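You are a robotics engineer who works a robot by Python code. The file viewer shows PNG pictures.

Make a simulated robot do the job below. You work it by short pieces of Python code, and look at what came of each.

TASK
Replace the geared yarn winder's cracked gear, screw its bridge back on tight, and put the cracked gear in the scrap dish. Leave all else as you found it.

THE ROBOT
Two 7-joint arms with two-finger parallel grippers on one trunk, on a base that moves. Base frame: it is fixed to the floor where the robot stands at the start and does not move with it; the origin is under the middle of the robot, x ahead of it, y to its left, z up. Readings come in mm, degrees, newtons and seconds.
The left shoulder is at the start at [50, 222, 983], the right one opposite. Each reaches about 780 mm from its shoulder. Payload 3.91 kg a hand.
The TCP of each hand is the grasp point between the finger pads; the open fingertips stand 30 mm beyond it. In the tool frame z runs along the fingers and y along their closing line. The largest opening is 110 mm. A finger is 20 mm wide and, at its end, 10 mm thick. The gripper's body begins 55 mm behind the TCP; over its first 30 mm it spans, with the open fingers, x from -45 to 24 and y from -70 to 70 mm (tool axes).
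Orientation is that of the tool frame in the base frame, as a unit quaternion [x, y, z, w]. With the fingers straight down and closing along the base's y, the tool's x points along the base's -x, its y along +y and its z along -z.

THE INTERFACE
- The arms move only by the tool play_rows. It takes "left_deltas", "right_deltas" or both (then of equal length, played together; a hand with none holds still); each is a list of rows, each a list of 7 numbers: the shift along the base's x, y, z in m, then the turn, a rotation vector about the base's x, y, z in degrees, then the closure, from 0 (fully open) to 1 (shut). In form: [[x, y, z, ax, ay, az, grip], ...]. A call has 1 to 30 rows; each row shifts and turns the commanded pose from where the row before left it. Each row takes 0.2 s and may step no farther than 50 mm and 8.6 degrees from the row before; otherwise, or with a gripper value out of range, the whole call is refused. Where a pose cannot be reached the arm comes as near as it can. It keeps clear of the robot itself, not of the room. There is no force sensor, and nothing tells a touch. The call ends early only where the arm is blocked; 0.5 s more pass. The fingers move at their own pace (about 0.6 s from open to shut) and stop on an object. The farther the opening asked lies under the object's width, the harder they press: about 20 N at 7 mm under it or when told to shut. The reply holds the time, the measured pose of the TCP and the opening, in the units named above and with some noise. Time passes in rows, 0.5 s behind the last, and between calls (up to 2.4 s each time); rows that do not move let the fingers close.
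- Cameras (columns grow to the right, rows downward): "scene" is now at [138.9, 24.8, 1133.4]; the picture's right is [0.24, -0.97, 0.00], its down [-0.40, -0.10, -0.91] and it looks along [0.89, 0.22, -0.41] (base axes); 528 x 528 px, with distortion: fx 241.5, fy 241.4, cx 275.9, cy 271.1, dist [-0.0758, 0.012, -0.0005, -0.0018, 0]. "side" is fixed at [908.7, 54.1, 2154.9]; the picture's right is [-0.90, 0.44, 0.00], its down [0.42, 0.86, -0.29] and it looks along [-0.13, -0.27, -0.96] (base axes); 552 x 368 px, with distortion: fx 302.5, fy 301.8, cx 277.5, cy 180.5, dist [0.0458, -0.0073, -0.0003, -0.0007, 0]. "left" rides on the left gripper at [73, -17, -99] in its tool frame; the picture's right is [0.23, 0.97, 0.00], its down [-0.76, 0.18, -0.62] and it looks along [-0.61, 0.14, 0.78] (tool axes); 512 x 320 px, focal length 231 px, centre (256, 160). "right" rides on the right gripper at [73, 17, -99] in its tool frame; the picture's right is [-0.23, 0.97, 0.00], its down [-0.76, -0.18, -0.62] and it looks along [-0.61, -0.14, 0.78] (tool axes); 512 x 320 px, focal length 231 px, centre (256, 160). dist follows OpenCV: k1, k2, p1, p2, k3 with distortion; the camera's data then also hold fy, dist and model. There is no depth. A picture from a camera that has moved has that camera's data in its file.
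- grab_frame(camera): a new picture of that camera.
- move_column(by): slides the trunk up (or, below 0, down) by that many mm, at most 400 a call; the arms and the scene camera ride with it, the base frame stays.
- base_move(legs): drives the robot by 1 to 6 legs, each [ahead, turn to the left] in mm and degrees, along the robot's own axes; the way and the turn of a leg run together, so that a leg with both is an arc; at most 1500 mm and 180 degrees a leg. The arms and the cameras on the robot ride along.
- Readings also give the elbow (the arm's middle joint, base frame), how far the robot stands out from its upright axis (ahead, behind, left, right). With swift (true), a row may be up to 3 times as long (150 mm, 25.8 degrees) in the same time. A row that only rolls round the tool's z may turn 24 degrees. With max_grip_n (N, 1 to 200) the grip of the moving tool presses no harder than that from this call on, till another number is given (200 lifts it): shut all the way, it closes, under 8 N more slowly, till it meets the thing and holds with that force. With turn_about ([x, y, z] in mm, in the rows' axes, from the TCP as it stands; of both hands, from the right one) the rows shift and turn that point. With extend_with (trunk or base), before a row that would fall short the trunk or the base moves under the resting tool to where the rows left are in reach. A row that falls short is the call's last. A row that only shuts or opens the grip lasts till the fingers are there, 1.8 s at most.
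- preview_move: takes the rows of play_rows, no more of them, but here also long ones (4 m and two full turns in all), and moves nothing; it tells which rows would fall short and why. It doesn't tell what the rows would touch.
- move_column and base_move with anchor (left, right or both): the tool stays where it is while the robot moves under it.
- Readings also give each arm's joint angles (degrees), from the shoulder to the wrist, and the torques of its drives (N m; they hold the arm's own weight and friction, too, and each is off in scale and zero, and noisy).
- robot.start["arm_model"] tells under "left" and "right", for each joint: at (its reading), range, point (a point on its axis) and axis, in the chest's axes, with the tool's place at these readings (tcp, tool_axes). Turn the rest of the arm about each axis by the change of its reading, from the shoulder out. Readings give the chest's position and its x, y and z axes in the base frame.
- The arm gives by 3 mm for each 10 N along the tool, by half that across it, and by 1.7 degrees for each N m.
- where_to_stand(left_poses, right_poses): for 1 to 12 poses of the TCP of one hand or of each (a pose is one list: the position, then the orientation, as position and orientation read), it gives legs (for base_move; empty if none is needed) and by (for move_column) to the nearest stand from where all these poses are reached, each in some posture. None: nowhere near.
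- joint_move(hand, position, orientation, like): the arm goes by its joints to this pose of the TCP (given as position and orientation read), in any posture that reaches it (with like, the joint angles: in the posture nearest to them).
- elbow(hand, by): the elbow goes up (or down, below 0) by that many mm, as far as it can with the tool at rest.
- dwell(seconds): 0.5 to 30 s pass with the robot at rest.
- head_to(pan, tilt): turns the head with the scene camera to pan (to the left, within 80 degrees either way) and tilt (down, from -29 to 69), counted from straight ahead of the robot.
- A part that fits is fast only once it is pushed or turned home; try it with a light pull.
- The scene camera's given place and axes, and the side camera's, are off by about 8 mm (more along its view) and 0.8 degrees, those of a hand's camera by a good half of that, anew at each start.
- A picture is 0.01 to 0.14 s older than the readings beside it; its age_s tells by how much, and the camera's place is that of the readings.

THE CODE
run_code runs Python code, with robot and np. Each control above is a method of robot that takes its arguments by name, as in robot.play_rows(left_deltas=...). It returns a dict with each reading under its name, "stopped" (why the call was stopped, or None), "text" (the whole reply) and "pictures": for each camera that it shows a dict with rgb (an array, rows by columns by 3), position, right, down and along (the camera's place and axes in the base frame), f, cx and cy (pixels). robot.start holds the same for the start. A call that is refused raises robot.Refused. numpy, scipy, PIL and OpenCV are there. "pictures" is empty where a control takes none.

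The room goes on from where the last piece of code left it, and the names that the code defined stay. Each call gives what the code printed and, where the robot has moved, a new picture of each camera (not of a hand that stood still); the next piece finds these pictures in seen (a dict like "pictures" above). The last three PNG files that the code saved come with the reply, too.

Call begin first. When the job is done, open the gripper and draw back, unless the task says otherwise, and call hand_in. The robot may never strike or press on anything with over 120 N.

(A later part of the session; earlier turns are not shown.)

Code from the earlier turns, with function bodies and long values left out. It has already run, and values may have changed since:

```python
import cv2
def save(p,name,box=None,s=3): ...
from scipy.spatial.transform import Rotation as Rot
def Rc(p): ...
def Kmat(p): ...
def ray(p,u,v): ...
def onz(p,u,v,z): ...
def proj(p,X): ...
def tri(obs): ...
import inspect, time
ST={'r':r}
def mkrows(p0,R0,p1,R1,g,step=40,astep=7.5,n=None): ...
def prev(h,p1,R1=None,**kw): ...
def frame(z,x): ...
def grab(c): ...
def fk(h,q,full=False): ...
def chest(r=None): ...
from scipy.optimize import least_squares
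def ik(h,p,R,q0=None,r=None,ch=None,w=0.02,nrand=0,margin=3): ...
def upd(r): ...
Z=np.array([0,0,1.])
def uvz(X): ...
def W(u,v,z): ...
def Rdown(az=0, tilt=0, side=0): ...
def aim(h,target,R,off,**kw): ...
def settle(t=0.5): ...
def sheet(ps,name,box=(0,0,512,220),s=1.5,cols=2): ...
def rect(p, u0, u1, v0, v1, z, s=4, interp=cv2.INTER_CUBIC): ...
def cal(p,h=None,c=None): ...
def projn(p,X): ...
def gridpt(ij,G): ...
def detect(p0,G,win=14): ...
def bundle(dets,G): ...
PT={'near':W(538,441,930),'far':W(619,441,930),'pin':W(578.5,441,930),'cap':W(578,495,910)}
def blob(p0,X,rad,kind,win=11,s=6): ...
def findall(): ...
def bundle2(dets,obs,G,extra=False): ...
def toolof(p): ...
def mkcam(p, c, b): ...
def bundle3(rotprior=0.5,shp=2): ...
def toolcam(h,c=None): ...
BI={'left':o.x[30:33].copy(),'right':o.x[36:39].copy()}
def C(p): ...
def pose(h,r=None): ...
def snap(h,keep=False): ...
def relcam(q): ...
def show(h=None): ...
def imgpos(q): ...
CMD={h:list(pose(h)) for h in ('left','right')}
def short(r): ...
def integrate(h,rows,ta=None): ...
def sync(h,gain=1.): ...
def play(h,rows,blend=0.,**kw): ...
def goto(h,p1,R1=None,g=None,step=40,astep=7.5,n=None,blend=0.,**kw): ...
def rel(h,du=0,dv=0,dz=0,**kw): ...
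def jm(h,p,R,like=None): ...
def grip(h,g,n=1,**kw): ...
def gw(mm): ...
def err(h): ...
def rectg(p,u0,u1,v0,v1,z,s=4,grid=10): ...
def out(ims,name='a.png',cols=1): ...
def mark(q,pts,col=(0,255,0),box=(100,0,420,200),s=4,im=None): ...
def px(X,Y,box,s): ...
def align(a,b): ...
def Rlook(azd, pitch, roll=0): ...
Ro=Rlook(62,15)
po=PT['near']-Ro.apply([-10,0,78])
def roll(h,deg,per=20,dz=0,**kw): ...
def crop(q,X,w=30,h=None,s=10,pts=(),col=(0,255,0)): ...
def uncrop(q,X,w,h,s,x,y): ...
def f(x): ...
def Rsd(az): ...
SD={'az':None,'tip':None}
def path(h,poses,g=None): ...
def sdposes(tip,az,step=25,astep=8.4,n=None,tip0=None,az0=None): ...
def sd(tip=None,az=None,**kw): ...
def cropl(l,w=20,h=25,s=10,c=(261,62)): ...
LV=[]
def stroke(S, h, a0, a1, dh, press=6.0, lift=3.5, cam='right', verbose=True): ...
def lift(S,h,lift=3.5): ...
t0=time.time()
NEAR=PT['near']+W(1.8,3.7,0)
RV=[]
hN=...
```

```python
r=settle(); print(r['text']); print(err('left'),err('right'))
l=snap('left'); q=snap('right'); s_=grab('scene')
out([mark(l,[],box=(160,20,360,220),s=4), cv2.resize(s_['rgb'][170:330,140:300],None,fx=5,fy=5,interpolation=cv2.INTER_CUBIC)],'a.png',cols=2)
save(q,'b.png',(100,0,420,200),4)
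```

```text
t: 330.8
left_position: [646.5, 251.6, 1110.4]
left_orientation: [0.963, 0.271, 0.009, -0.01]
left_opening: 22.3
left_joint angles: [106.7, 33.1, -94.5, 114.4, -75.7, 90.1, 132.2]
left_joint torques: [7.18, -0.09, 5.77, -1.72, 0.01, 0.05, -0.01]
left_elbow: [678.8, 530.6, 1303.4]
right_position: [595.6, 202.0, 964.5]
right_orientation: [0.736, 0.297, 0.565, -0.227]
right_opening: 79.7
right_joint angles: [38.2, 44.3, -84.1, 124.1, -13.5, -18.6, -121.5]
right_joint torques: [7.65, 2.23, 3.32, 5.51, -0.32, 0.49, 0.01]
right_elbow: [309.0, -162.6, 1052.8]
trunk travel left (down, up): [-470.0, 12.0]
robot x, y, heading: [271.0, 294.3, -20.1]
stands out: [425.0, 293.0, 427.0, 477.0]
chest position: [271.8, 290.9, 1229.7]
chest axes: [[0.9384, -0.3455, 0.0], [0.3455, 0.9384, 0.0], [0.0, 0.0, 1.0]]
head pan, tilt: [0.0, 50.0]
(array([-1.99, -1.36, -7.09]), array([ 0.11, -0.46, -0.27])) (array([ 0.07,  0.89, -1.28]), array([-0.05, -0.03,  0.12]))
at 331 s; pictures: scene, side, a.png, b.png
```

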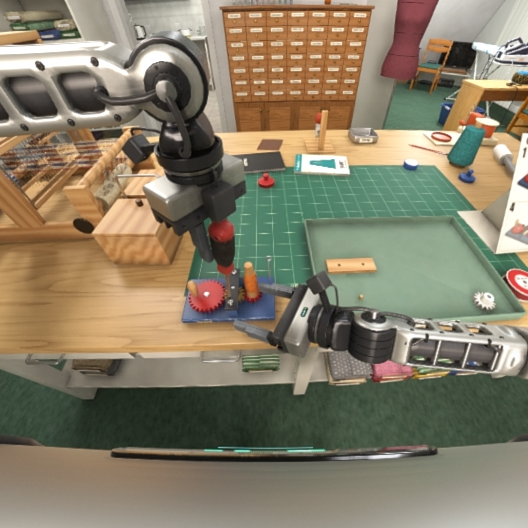

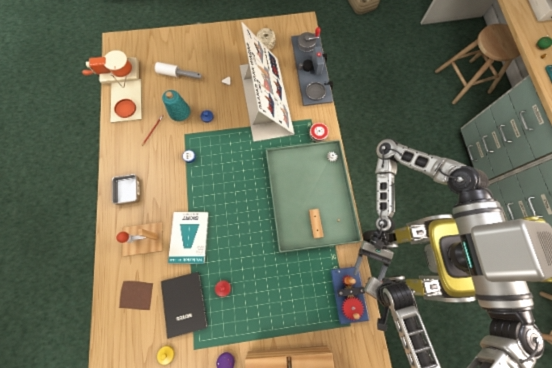

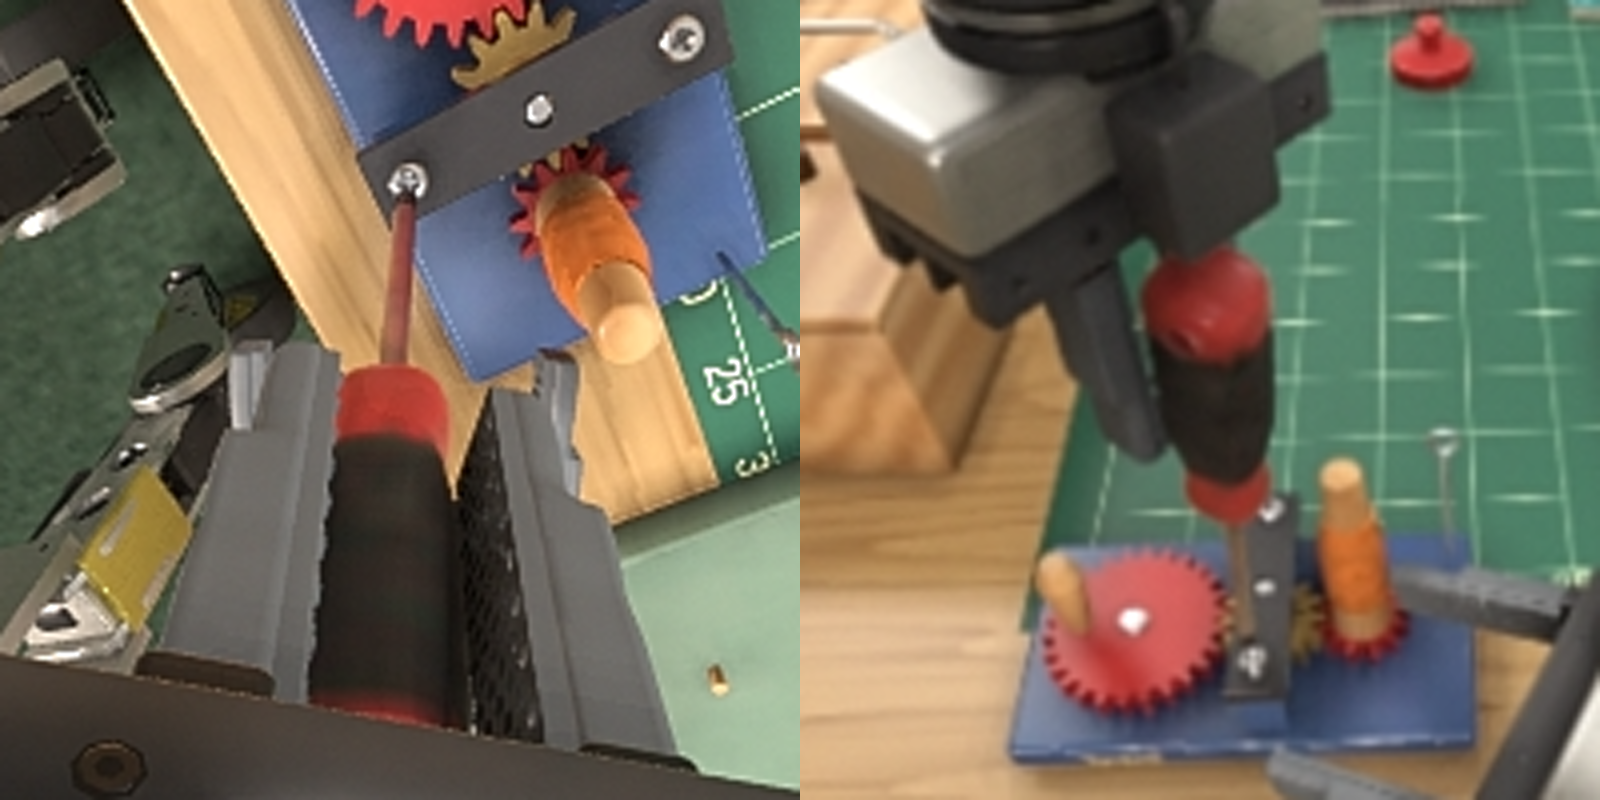

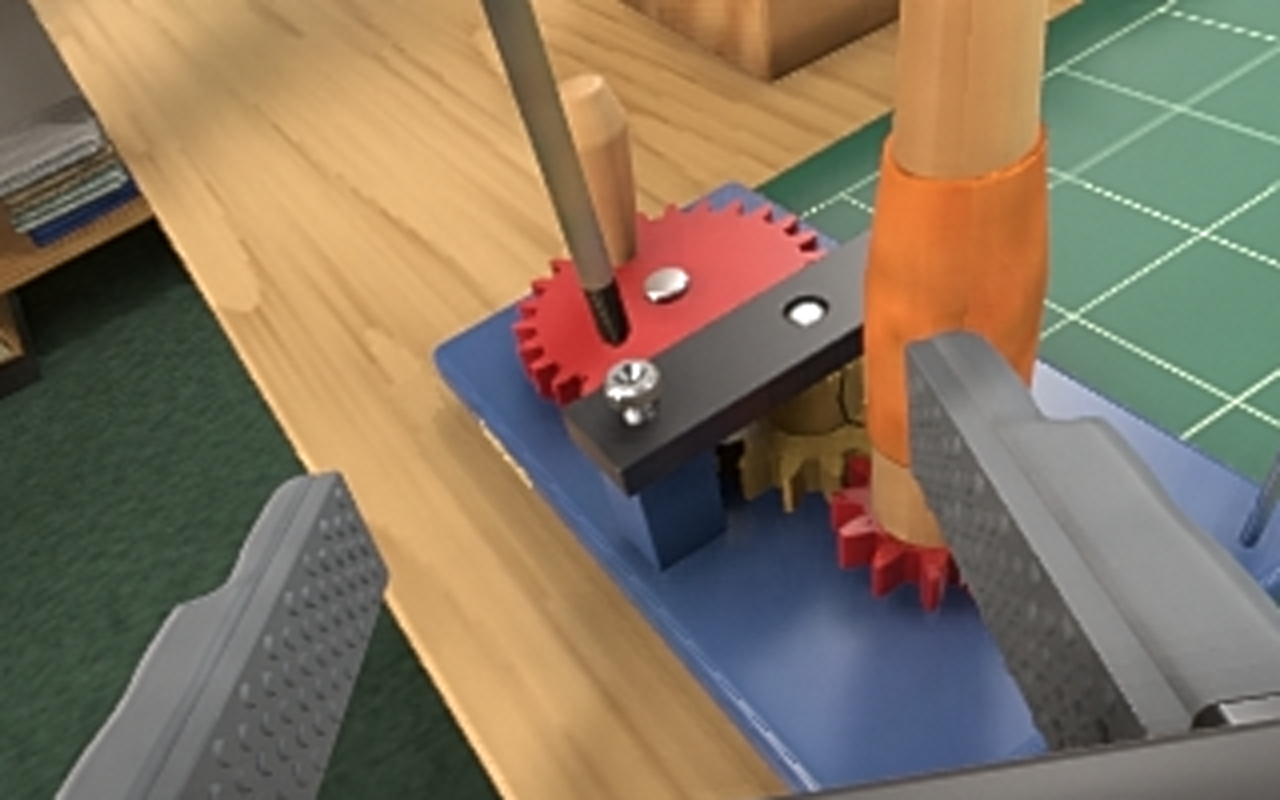

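```python
sync('left'); sync('right',0.5)
q1=snap('right')
Rg=Rlook(52,0)
goto('right',CMD['right'][0]-Ro.apply([0,0,35]))
goto('right',W(527,431,1062)-Rg.apply([0,0,85]),Rg,blend=0.3); r=settle(); show(); print(r['chest position'],err('left'))
q2=snap('right'); s_=grab('scene'); l=snap('left')
out([mark(q2,[],box=(130,0,400,220),s=4)],'a.png'); out([mark(l,[],box=(160,20,360,220),s=4)],'b.png')
```

```text
left [ 535.17  443.24 1110.66] x [0.646, 0.763, 0.023] z [0.003, 0.028, -1.0] open 22.3 q [106.7, 33.1, -94.5, 114.4, -75.7, 90.1, 132.2]
right [ 474.46  364.21 1062.74] x [0.005, 0.003, 1.0] z [0.618, 0.786, -0.005] open 79.7 q [20.0, 44.4, -68.7, 140.7, -31.9, -29.0, -116.1]
[271.8, 290.9, 1229.7] (array([0., 0., 0.]), array([0.1 , 0.06, 0.03]))
at 334 s; pictures: scene, right, side, a.png, b.png
```

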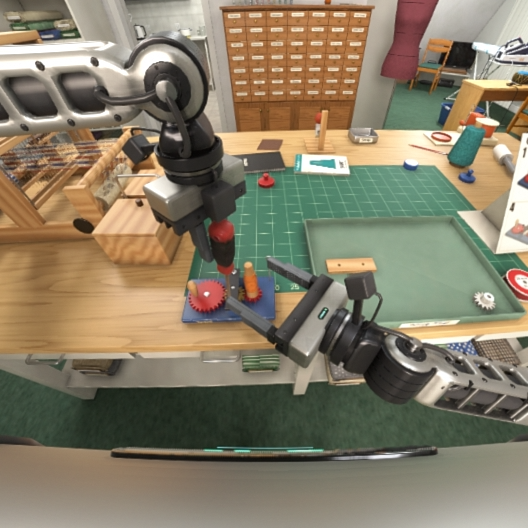

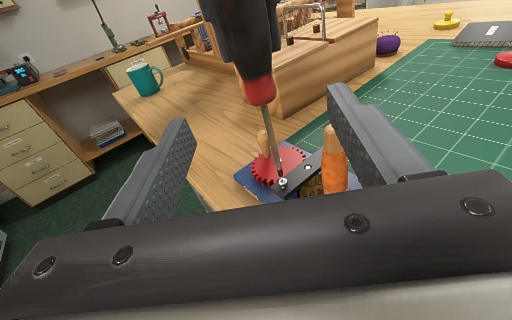

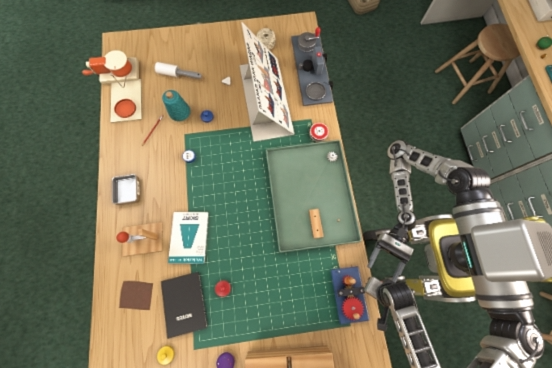

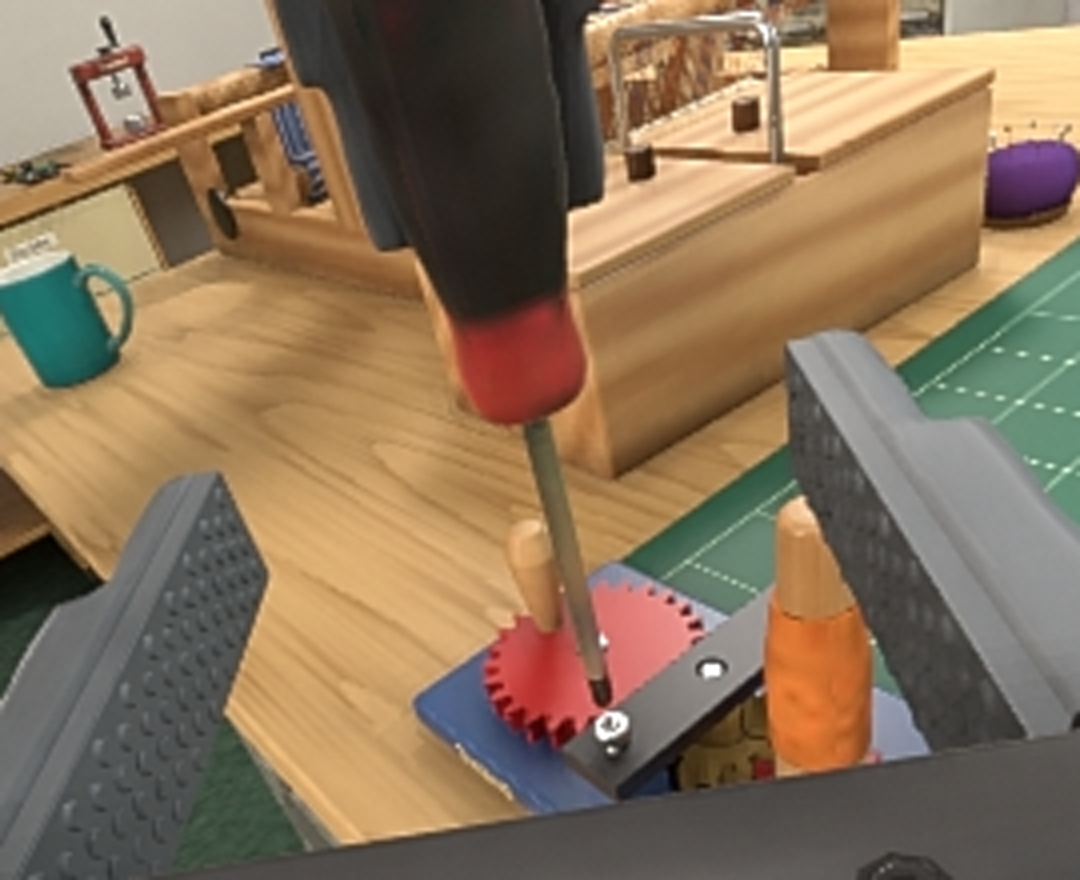

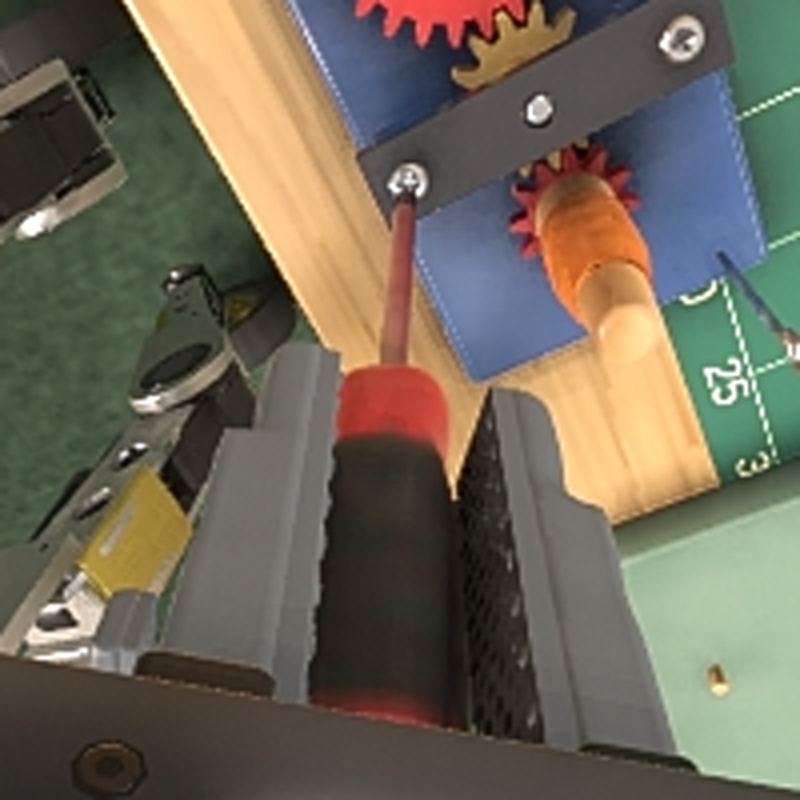

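```python
bl=(160,20);br=(130,0)
tipw,e=tri([(l,*px(407,192,bl,4)),(q2,*px(602,703,br,4)),(q1,*px(617,343,(100,0),4))]); print(uvz(tipw),e)
def ringpts(c,d,r,n=24):
    a=np.cross(d,[1,0,0]);a/=np.linalg.norm(a);b=np.cross(d,a)
    return [c+r*(np.cos(t)*a+np.sin(t)*b) for t in np.linspace(0,2*np.pi,n,endpoint=False)]
def sdmodel(tipw,d):
    pts=[tipw+d*k for k in (0,15,40,70,97)]
    for s_,r_ in ((104,13.5),(122,12.2),(160,16),(195,15)): pts+=ringpts(tipw+d*s_,d,r_,16)
    return pts
col,e=tri([(l,*px(392,412,bl,4)),(q2,*px(520,368,br,4))]); print(uvz(col),e,np.linalg.norm(col-tipw))
d=(col-tipw)/np.linalg.norm(col-tipw); print(uvz(d),np.degrees(np.arccos(d[2])))
out([mark(q2,sdmodel(tipw,d),box=(160,0,360,200),s=4),mark(l,sdmodel(tipw,d),box=(160,20,360,220),s=4)],'a.png',cols=2)
```

```text
[534.37 440.77 948.91] [0.23 0.87 0.98]
[ 526.52  430.54 1054.78] [0.43 0.43] 106.6584263569204
[-0.07 -0.1   0.99] 6.940980700912782
at 334 s; pictures: a.png
```

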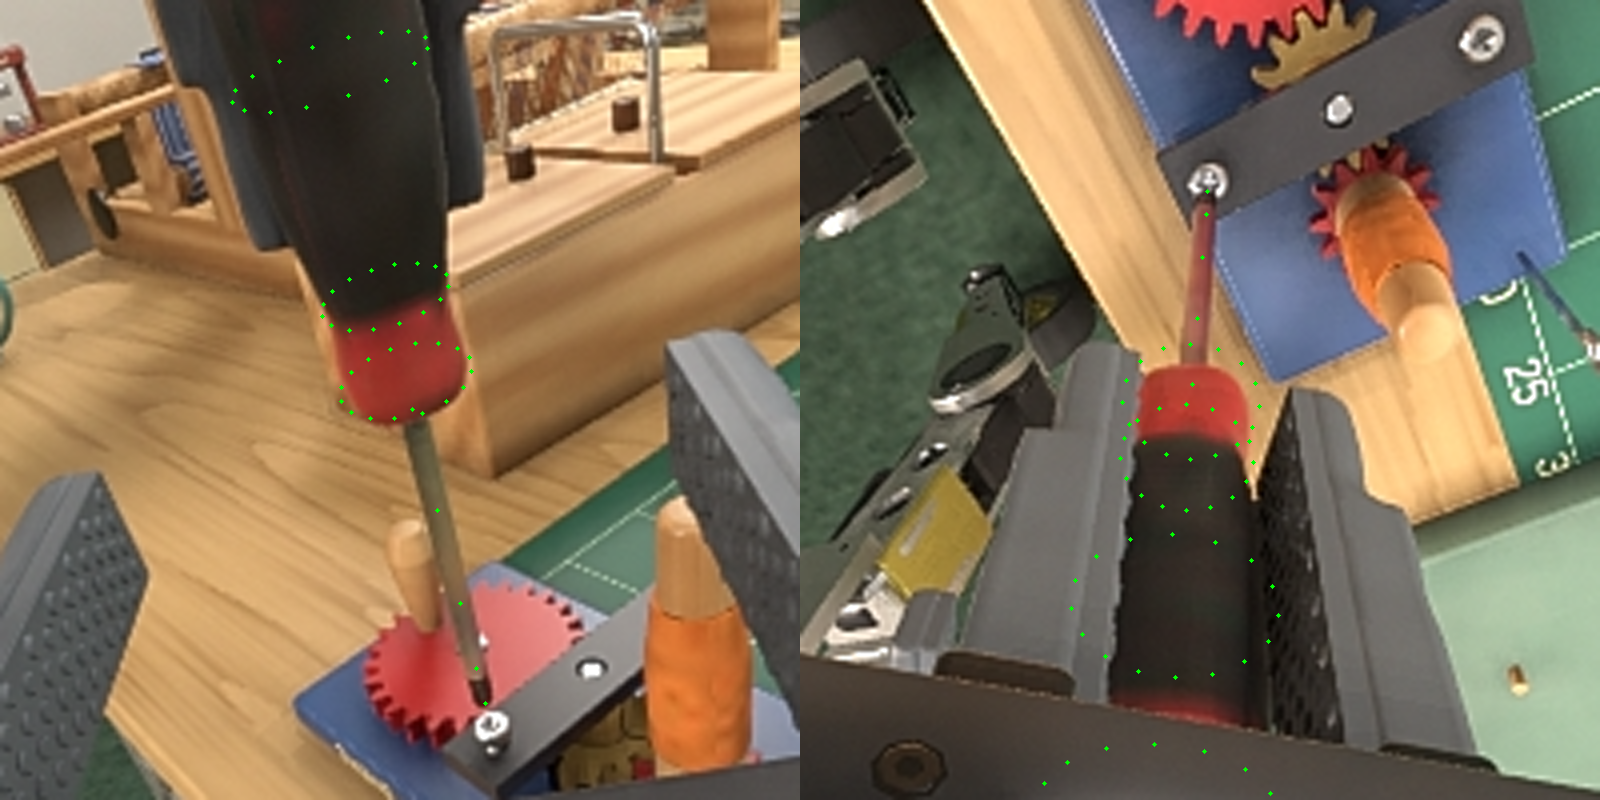

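```python
gpt=tipw+d*113+W(-0.6,-0.8,0); print(uvz(gpt))
Rg=Rlook(52,-4)
goto('right',gpt-Rg.apply([0,0,45]),Rg,g=gw(60),step=20); 
goto('right',gpt-Rg.apply([0,0,14]),Rg,step=12); show('right'); print(err('right'))
a=snap('right'); b_=snap('left')
out([mark(a,[gpt],box=(160,0,360,200),s=4),mark(b_,[gpt],box=(160,20,360,220),s=4)],'a.png',cols=2)
```

```text
[ 525.46  429.13 1061.08]
right [ 517.69  418.22 1060.64] x [-0.038, -0.054, 0.998] z [0.619, 0.783, 0.066] open 59.7 q [24.8, 30.6, -68.9, 127.5, -33.1, -26.5, -115.5]
(array([0.83, 0.09, 0.53]), array([-0.03,  0.3 , -0.31]))
at 336 s; pictures: scene, right, side, a.png
```

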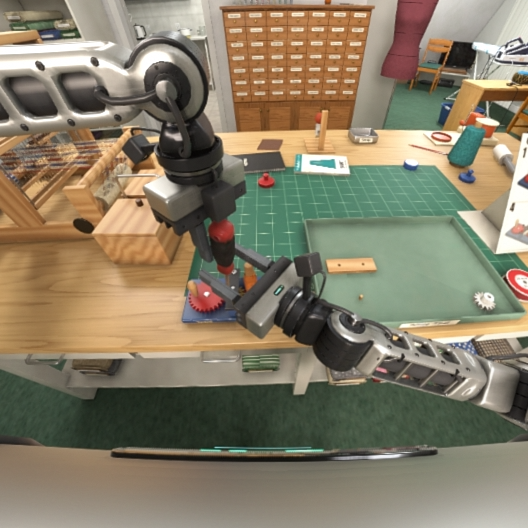

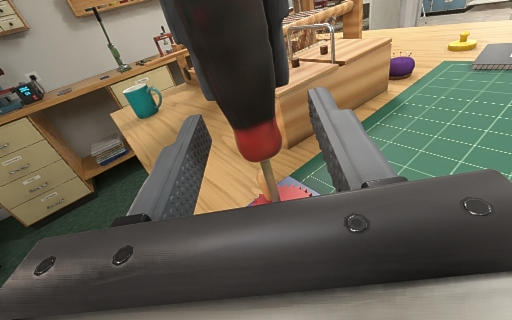

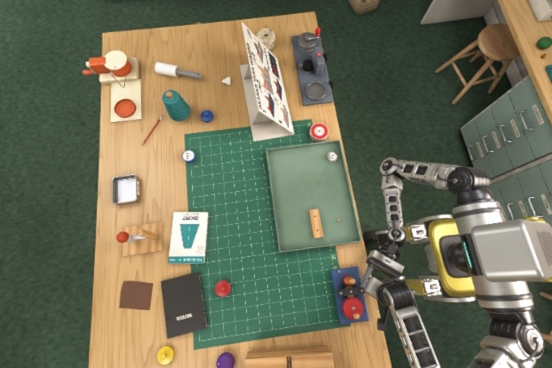

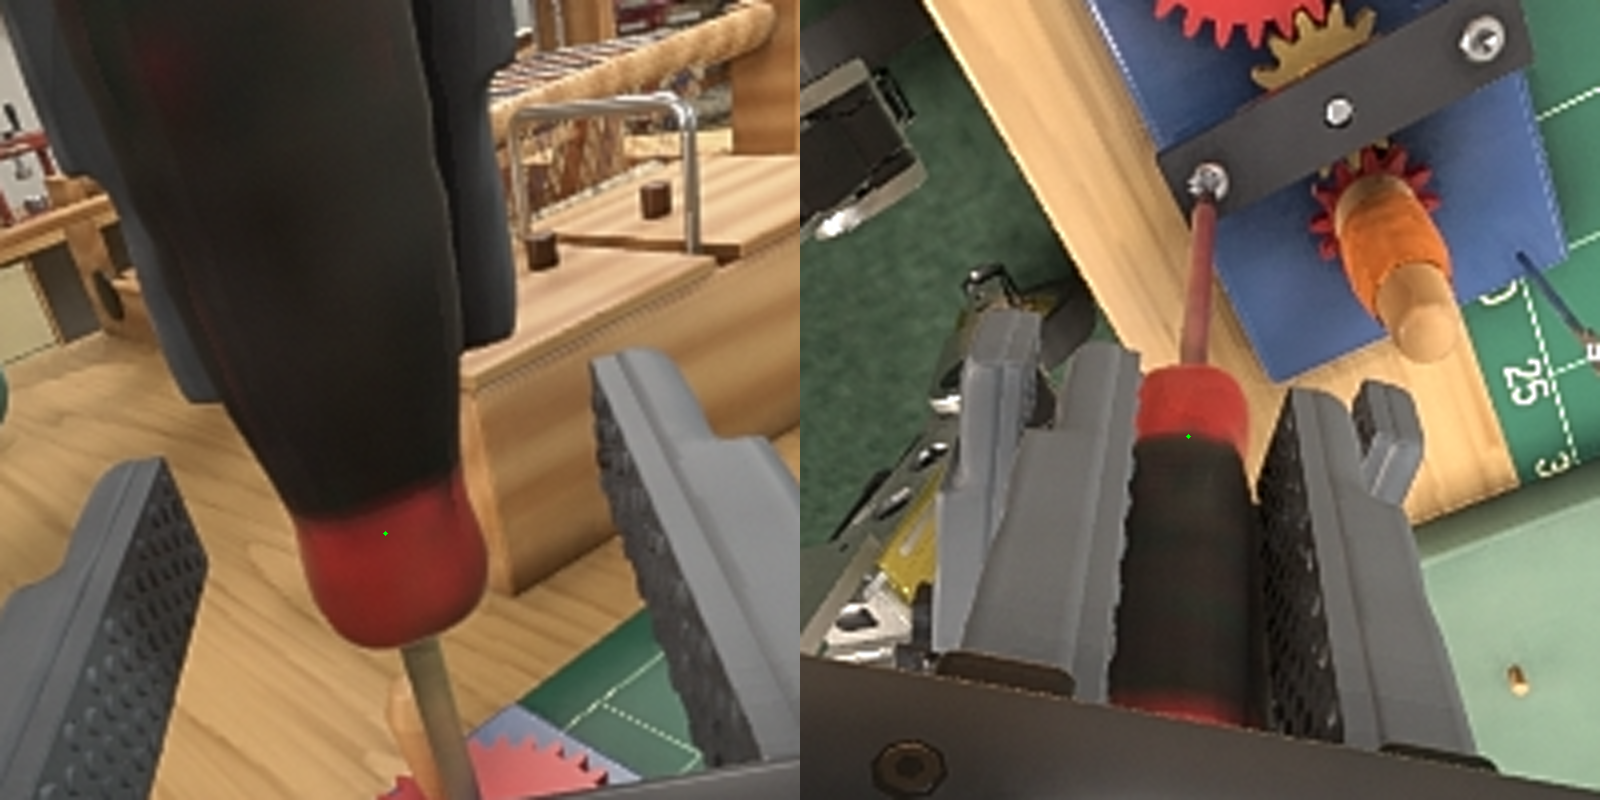

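```python
grip('right',1.0); r=grip('right',1.0,2); print(r['right_opening'],r['left_opening'])
if 22<r['right_opening']<30:
    grip('left',gw(60)); r=grip('left',gw(60)); print(r['right_opening'],r['left_opening'])
    a=snap('right')
    rel('left',dz=105,step=25,blend=0.3)
    show(); b_=snap('left'); c_=snap('right')
    out([mark(a,[gpt],box=(160,0,360,200),s=3),mark(c_,[gpt],box=(160,0,360,200),s=3),mark(b_,[gpt],box=(160,20,360,220),s=3)],'a.png',cols=3)
```

```text
24.1 22.3
24.1 60.3
left [ 535.83  443.77 1217.16] x [0.646, 0.763, 0.017] z [-0.006, 0.027, -1.0] open 60.3 q [116.2, 31.3, -86.4, 105.2, -63.4, 101.8, 128.7]
right [ 517.5   418.15 1060.54] x [-0.038, -0.056, 0.998] z [0.62, 0.782, 0.068] open 24.1 q [24.8, 30.7, -68.9, 127.5, -33.1, -26.4, -115.5]
at 340 s; pictures: scene, right, left, side, a.png
```

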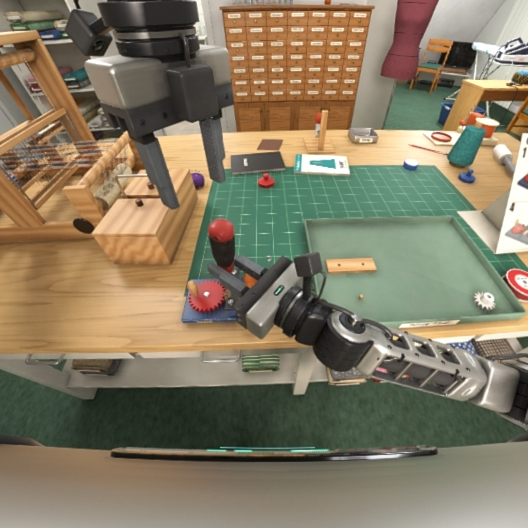

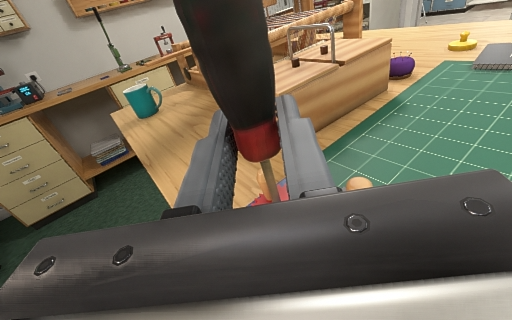

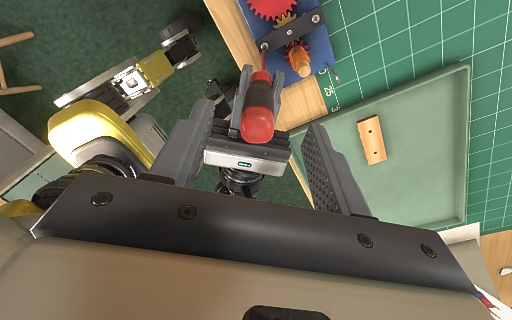

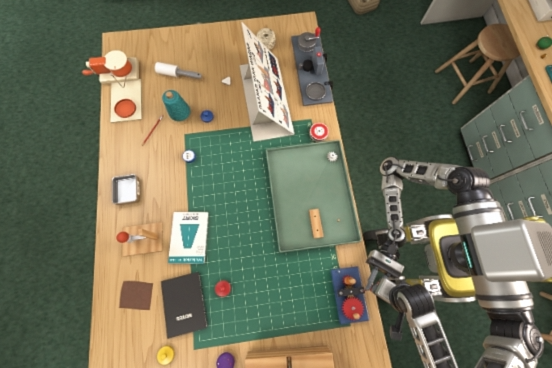

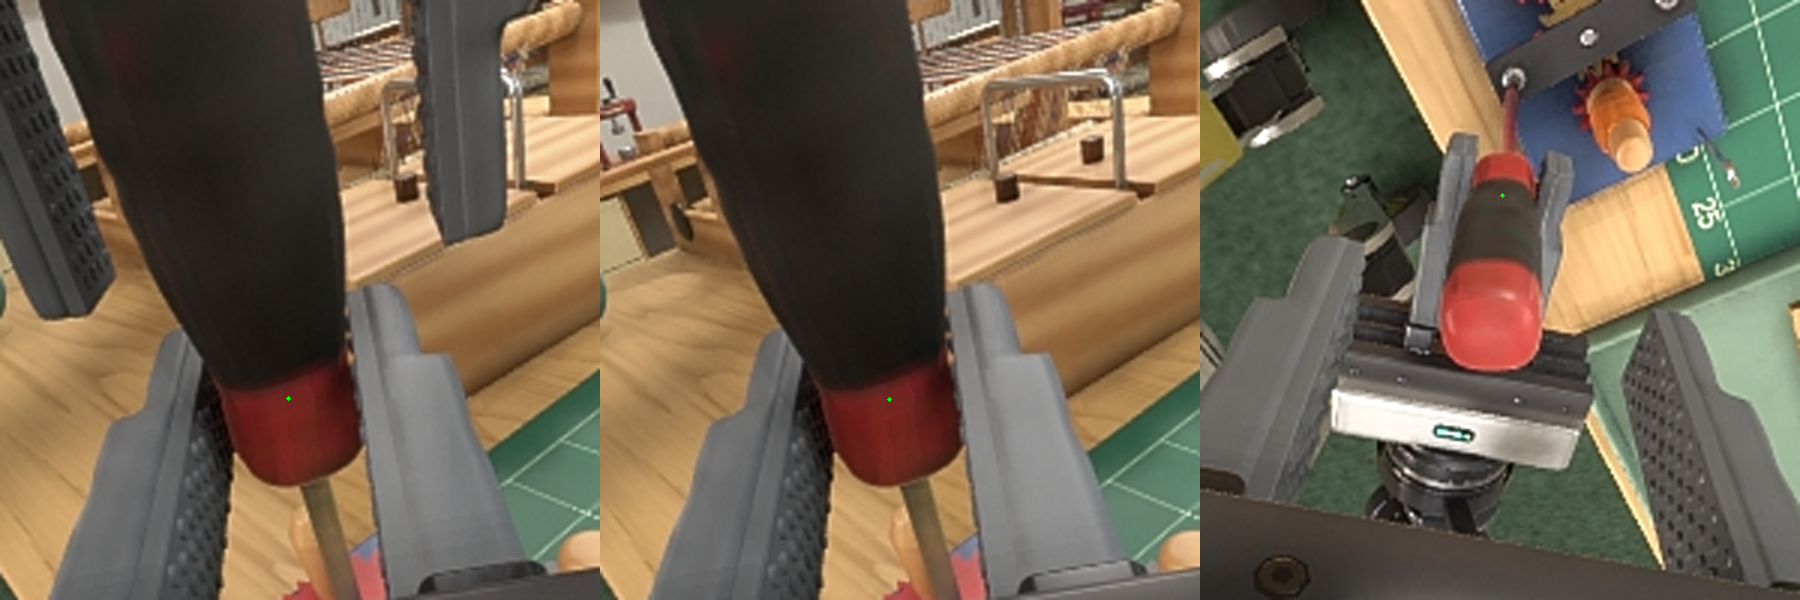

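```python
dR=align(d,Z); dR=Rot.from_rotvec(dR.as_rotvec()*1.15)
p0,R0=CMD['right']; goto('right',gpt+dR.apply(p0-gpt)+Z*12,dR*R0,n=3); settle(); show('right')
AX=gpt+Z*12
LV=[]
for az in (232,142,52,-38):
    goto('left',np.array([AX[0],AX[1],1215]),Rdown(az),astep=8.4); settle(); sync('left',0.25); LV.append(snap('left')); print(err('left'),ST['r']['chest position'],ST['r']['left_joint angles'])
out([mark(q,sdmodel(AX-Z*113,Z),box=(220,20,310,170),s=4.5) for q in LV],'a.png',cols=4)
```

```text
right [ 516.84  417.62 1074.74] x [0.044, 0.055, 0.998] z [0.618, 0.783, -0.071] open 24.1 q [37.3, 32.0, -75.1, 132.6, -16.6, -39.5, -120.9]
(array([0.81, 0.77, 0.57]), array([-0.1 ,  0.14, -0.07])) [271.9, 290.9, 1229.7] [116.3, 30.2, -85.9, 106.5, -62.8, 99.4, 133.2]
(array([0.83, 0.23, 0.5 ]), array([0.21, 0.22, 0.07])) [272.2, 290.8, 1227.7] [112.4, 29.3, -81.2, 106.3, -64.9, 103.1, 45.4]
(array([-0.62,  0.54, -0.78]), array([ 0.1 , -0.14,  0.18])) [272.3, 290.8, 1228.1] [113.1, 29.6, -82.1, 106.6, -64.8, 102.1, -44.8]
(array([-0.59,  0.71, -0.33]), array([-0.1 , -0.07,  0.07])) [272.2, 290.8, 1227.9] [111.8, 29.6, -80.4, 106.6, -65.3, 103.0, -134.4]
at 352 s; pictures: scene, right, left, side, a.png
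```

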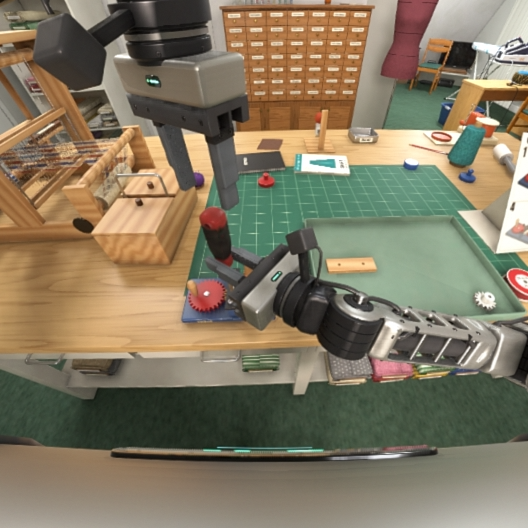

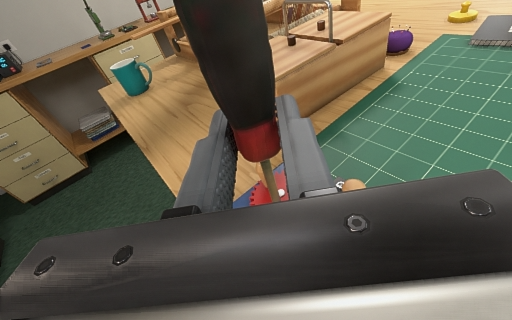

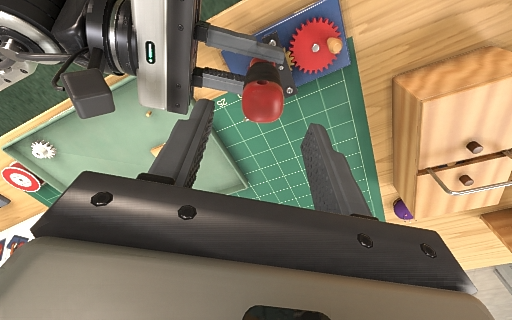

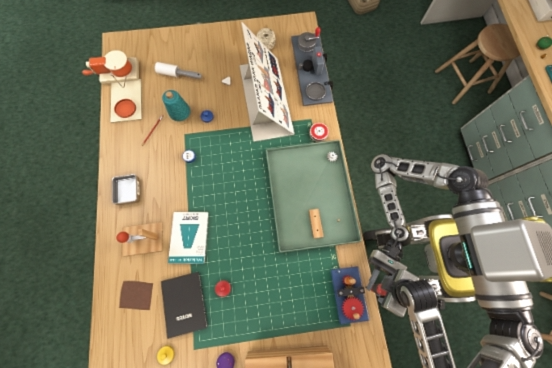

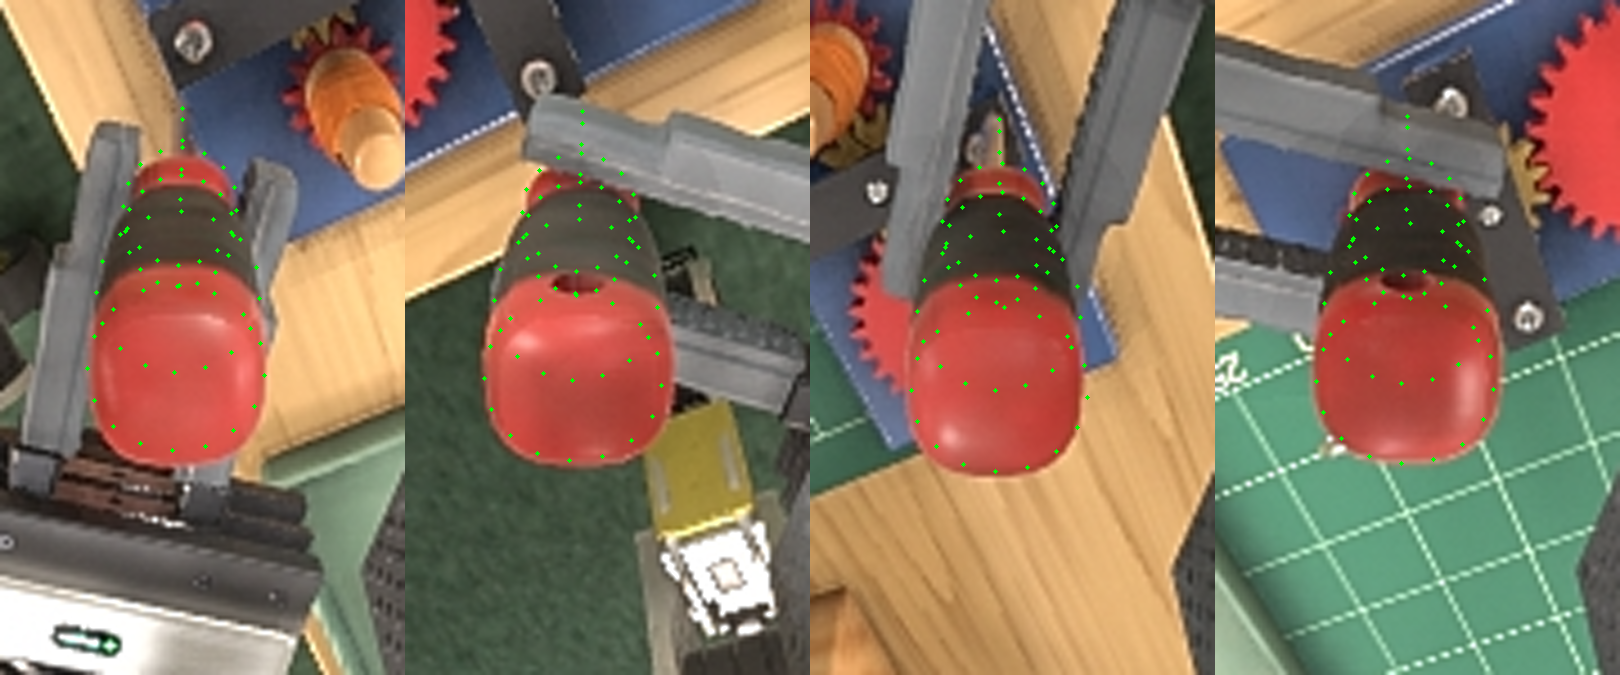

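```python
c=CMD['left'][0]+W(0.2,1.6,0)
goto('left',c,Rdown(97),astep=8.4); goto('left',c,Rdown(232),astep=8.4); sync('left',0.0)
goto('left',np.array([c[0],c[1],1160]),g=gw(50),step=20)
r=goto('left',np.array([c[0],c[1],1120]),step=12); print(err('left'),r['chest position'],r['left_joint torques'])
a=snap('left'); b_=snap('right')
grip('left',1.0); r=grip('left',1.0,2); print(r['right_opening'],r['left_opening'])
c_=snap('left'); d_=snap('right')
out([mark(a,[],box=(160,20,360,220),s=3),mark(c_,[],box=(160,20,360,220),s=3),mark(b_,[],box=(160,0,360,200),s=3),mark(d_,[],box=(160,0,360,200),s=3)],'a.png',cols=2)
```

```text
(array([-1.65, -0.54,  2.16]), array([-0.16,  0.03,  0.02])) [272.2, 290.8, 1228.1] [6.32, 0.69, 3.79, -4.71, -0.01, -0.01, 0.02]
23.9 29.5
at 363 s; pictures: scene, left, side, a.png
```

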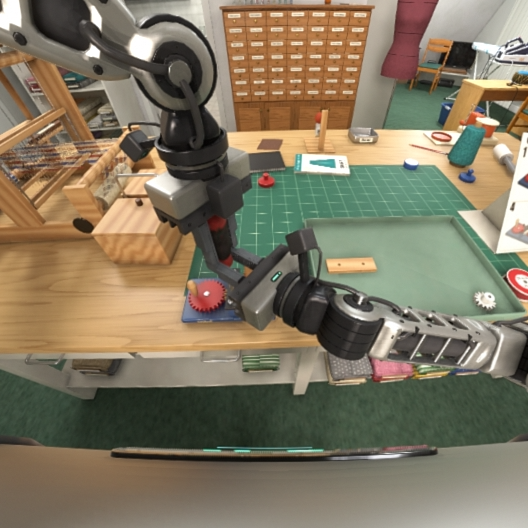

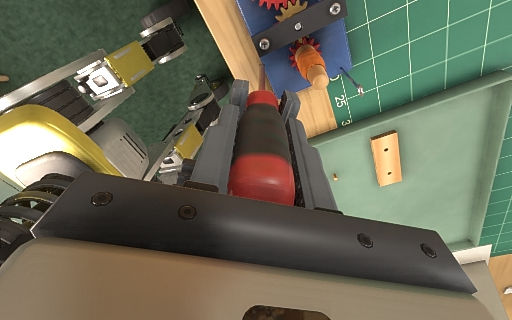

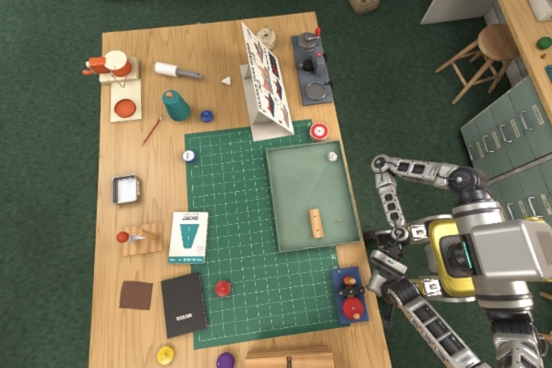

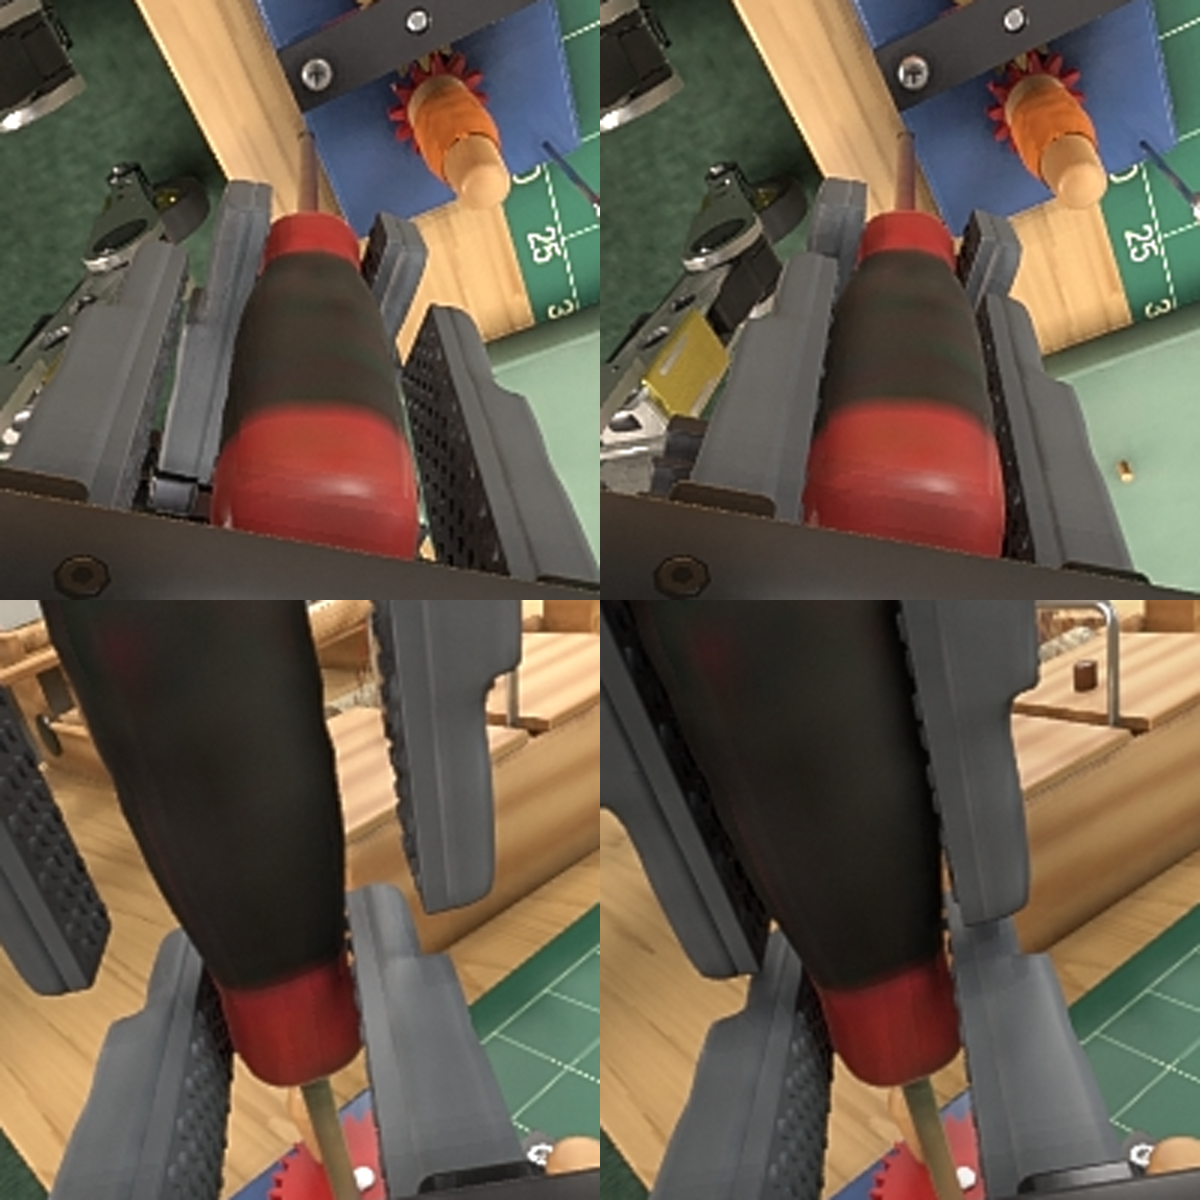

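```python
r=grip('right',gw(60)); r=grip('right',gw(60)); print(r['left_joint torques'],r['right_joint torques'],err('left'))
goto('right',CMD['right'][0]-CMD['right'][1].apply([0,0,65]),step=20); r=ST['r']; print(r['left_joint torques'],r['left_opening'],err('left'))
goto('right',po-Ro.apply([0,0,40]),Ro,g=gw(80),blend=0.3); goto('right',po,Ro,step=20,blend=0.3); show('right')
def fkpose(h):
    r=ST['r']; c,Rch=chest(); p,R=fk(h,r[h+'_joint angles']); return Rch@p+c+BI[h], Rot.from_matrix(Rch@R)
def meas(h,q=None):
    q=q or snap(h); t,R=toolof(q['raw']); return 0.5*(t+BI[h]+pose(h)[0])
RV=[];LV=[];LP=[]
goto('left',W(536,443,936+162+25),Rdown(225))
for az in (225,135,45,-45):
    goto('left',CMD['left'][0],Rdown(az),astep=8.4); settle(); RV.append(snap('right')); LV.append(snap('left')); LP.append((CMD['left'][0].copy(),CMD['left'][1]))
    print(uvz(meas('left',LV[-1])-CMD['left'][0]),uvz(fkpose('left')[0]-CMD['left'][0]),ST['r']['chest position'])
out([crop(q,PT['near']+Z*20,20,30,10,[p_+R.apply([0,0,162]),PT['near']]) for q,(p_,R) in zip(RV,LP)],'a.png',cols=4)
```

```text
[6.33, 0.65, 3.61, -4.32, -0.07, -0.09, 0.06] [7.47, 0.33, 3.09, 5.23, -0.61, 0.51, 0.01] (array([-0.12,  0.91,  1.46]), array([-0.16,  0.03,  0.02]))
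[6.68, 0.35, 3.94, -4.61, 0.02, 0.0, 0.0] 29.5 (array([-0.19,  1.1 ,  1.16]), array([-0.16,  0.03,  0.02]))
right [500.08 378.16 967.34] x [0.126, 0.229, 0.965] z [0.454, 0.852, -0.261] open 79.8 q [39.3, 44.5, -85.0, 125.2, -13.5, -20.2, -120.5]
[-0.09  0.11 -0.43] [ 0.58  0.98 -0.6 ] [272.2, 290.8, 1228.1]
[ 0.35 -1.   -0.34] [ 1.33 -0.09 -0.04] [272.2, 290.8, 1228.1]
[-0.01 -0.38 -0.2 ] [-0.2   0.02  1.11] [270.5, 291.2, 1230.8]
[-0.38  0.15 -0.71] [-1.19 -1.18  0.13] [269.7, 290.5, 1229.0]
at 378 s; pictures: scene, right, left, side, a.png
```

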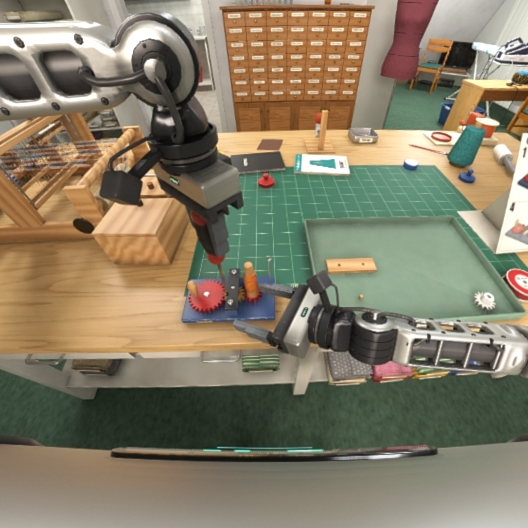

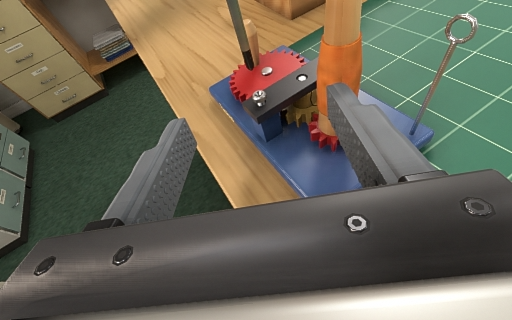

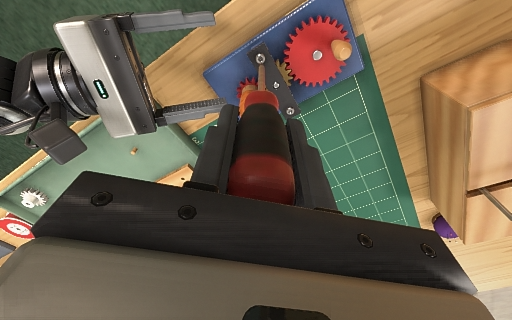

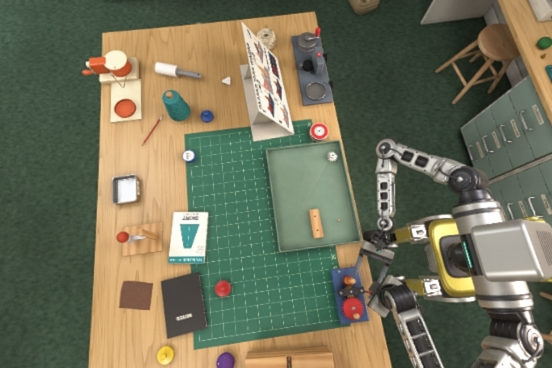

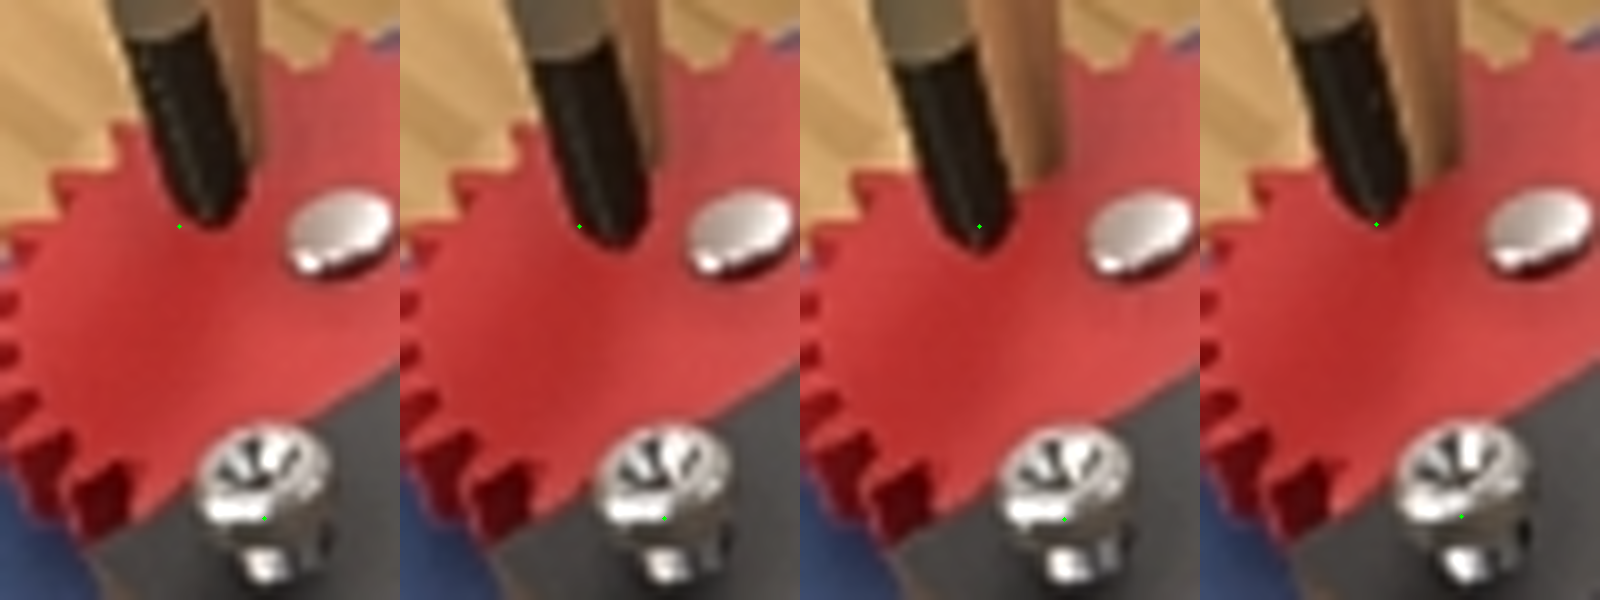

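```python
tips=[uncrop(q,PT['near']+Z*20,20,30,10,*xy) for q,xy in zip(RV,[(214,230),(215,251),(180,256),(180,227)])]
b0=W(-0.5,-3.0,0)
def f(x):
    r=[]
    for q,(p_,R),t in zip(RV,LP,tips): r+=list(projn(q,p_+R.apply(x[:3])+x[3:6])[0]-t)
    return np.r_[r,(x[3:6]-b0)*0.3]
o=least_squares(f,np.r_[0,0,162,0,0,0]); print(o.x[:3],uvz(o.x[3:]),o.fun)
TIP=o.x[:3].copy(); SH=TIP/np.linalg.norm(TIP)
NEAR=PT['near']-o.x[3:]; print(uvz(NEAR))
hN=4.6
SD['az']=-45; SD['tip']=NEAR+Z*20; R=Rsd(-45); goto('left',SD['tip']-R.apply(TIP),R)
sd(NEAR+Z*(hN+4))
RV=[];LV=[]
for az in (-45,45,135,225):
    sd(az=az); settle(); RV.append(snap('right')); LV.append(snap('left')); print(uvz(meas('left',LV[-1])-CMD['left'][0]),ST['r']['chest position'])
out([crop(q,PT['near']+Z*10,20,25,10) for q,l in zip(RV,LV)]+[cropl(l) for l in LV],'a.png',cols=4)
```

```text
[  1.37   1.04 161.69] [-0.22 -3.12 -0.  ] [ 0.23 -0.2  -0.18 -0.12 -0.07 -0.09 -0.    0.41  0.07 -0.06 -0.  ]
[535.57 444.02 936.09]
[-0.12  0.38  0.55] [269.7, 290.5, 1229.0]
[-0.48 -0.74  1.78] [270.7, 291.5, 1227.4]
[-0.49 -1.79  0.25] [270.7, 291.4, 1227.1]
[-0.83 -0.95 -1.01] [271.5, 290.8, 1229.0]
at 389 s; pictures: scene, left, side, a.png
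```

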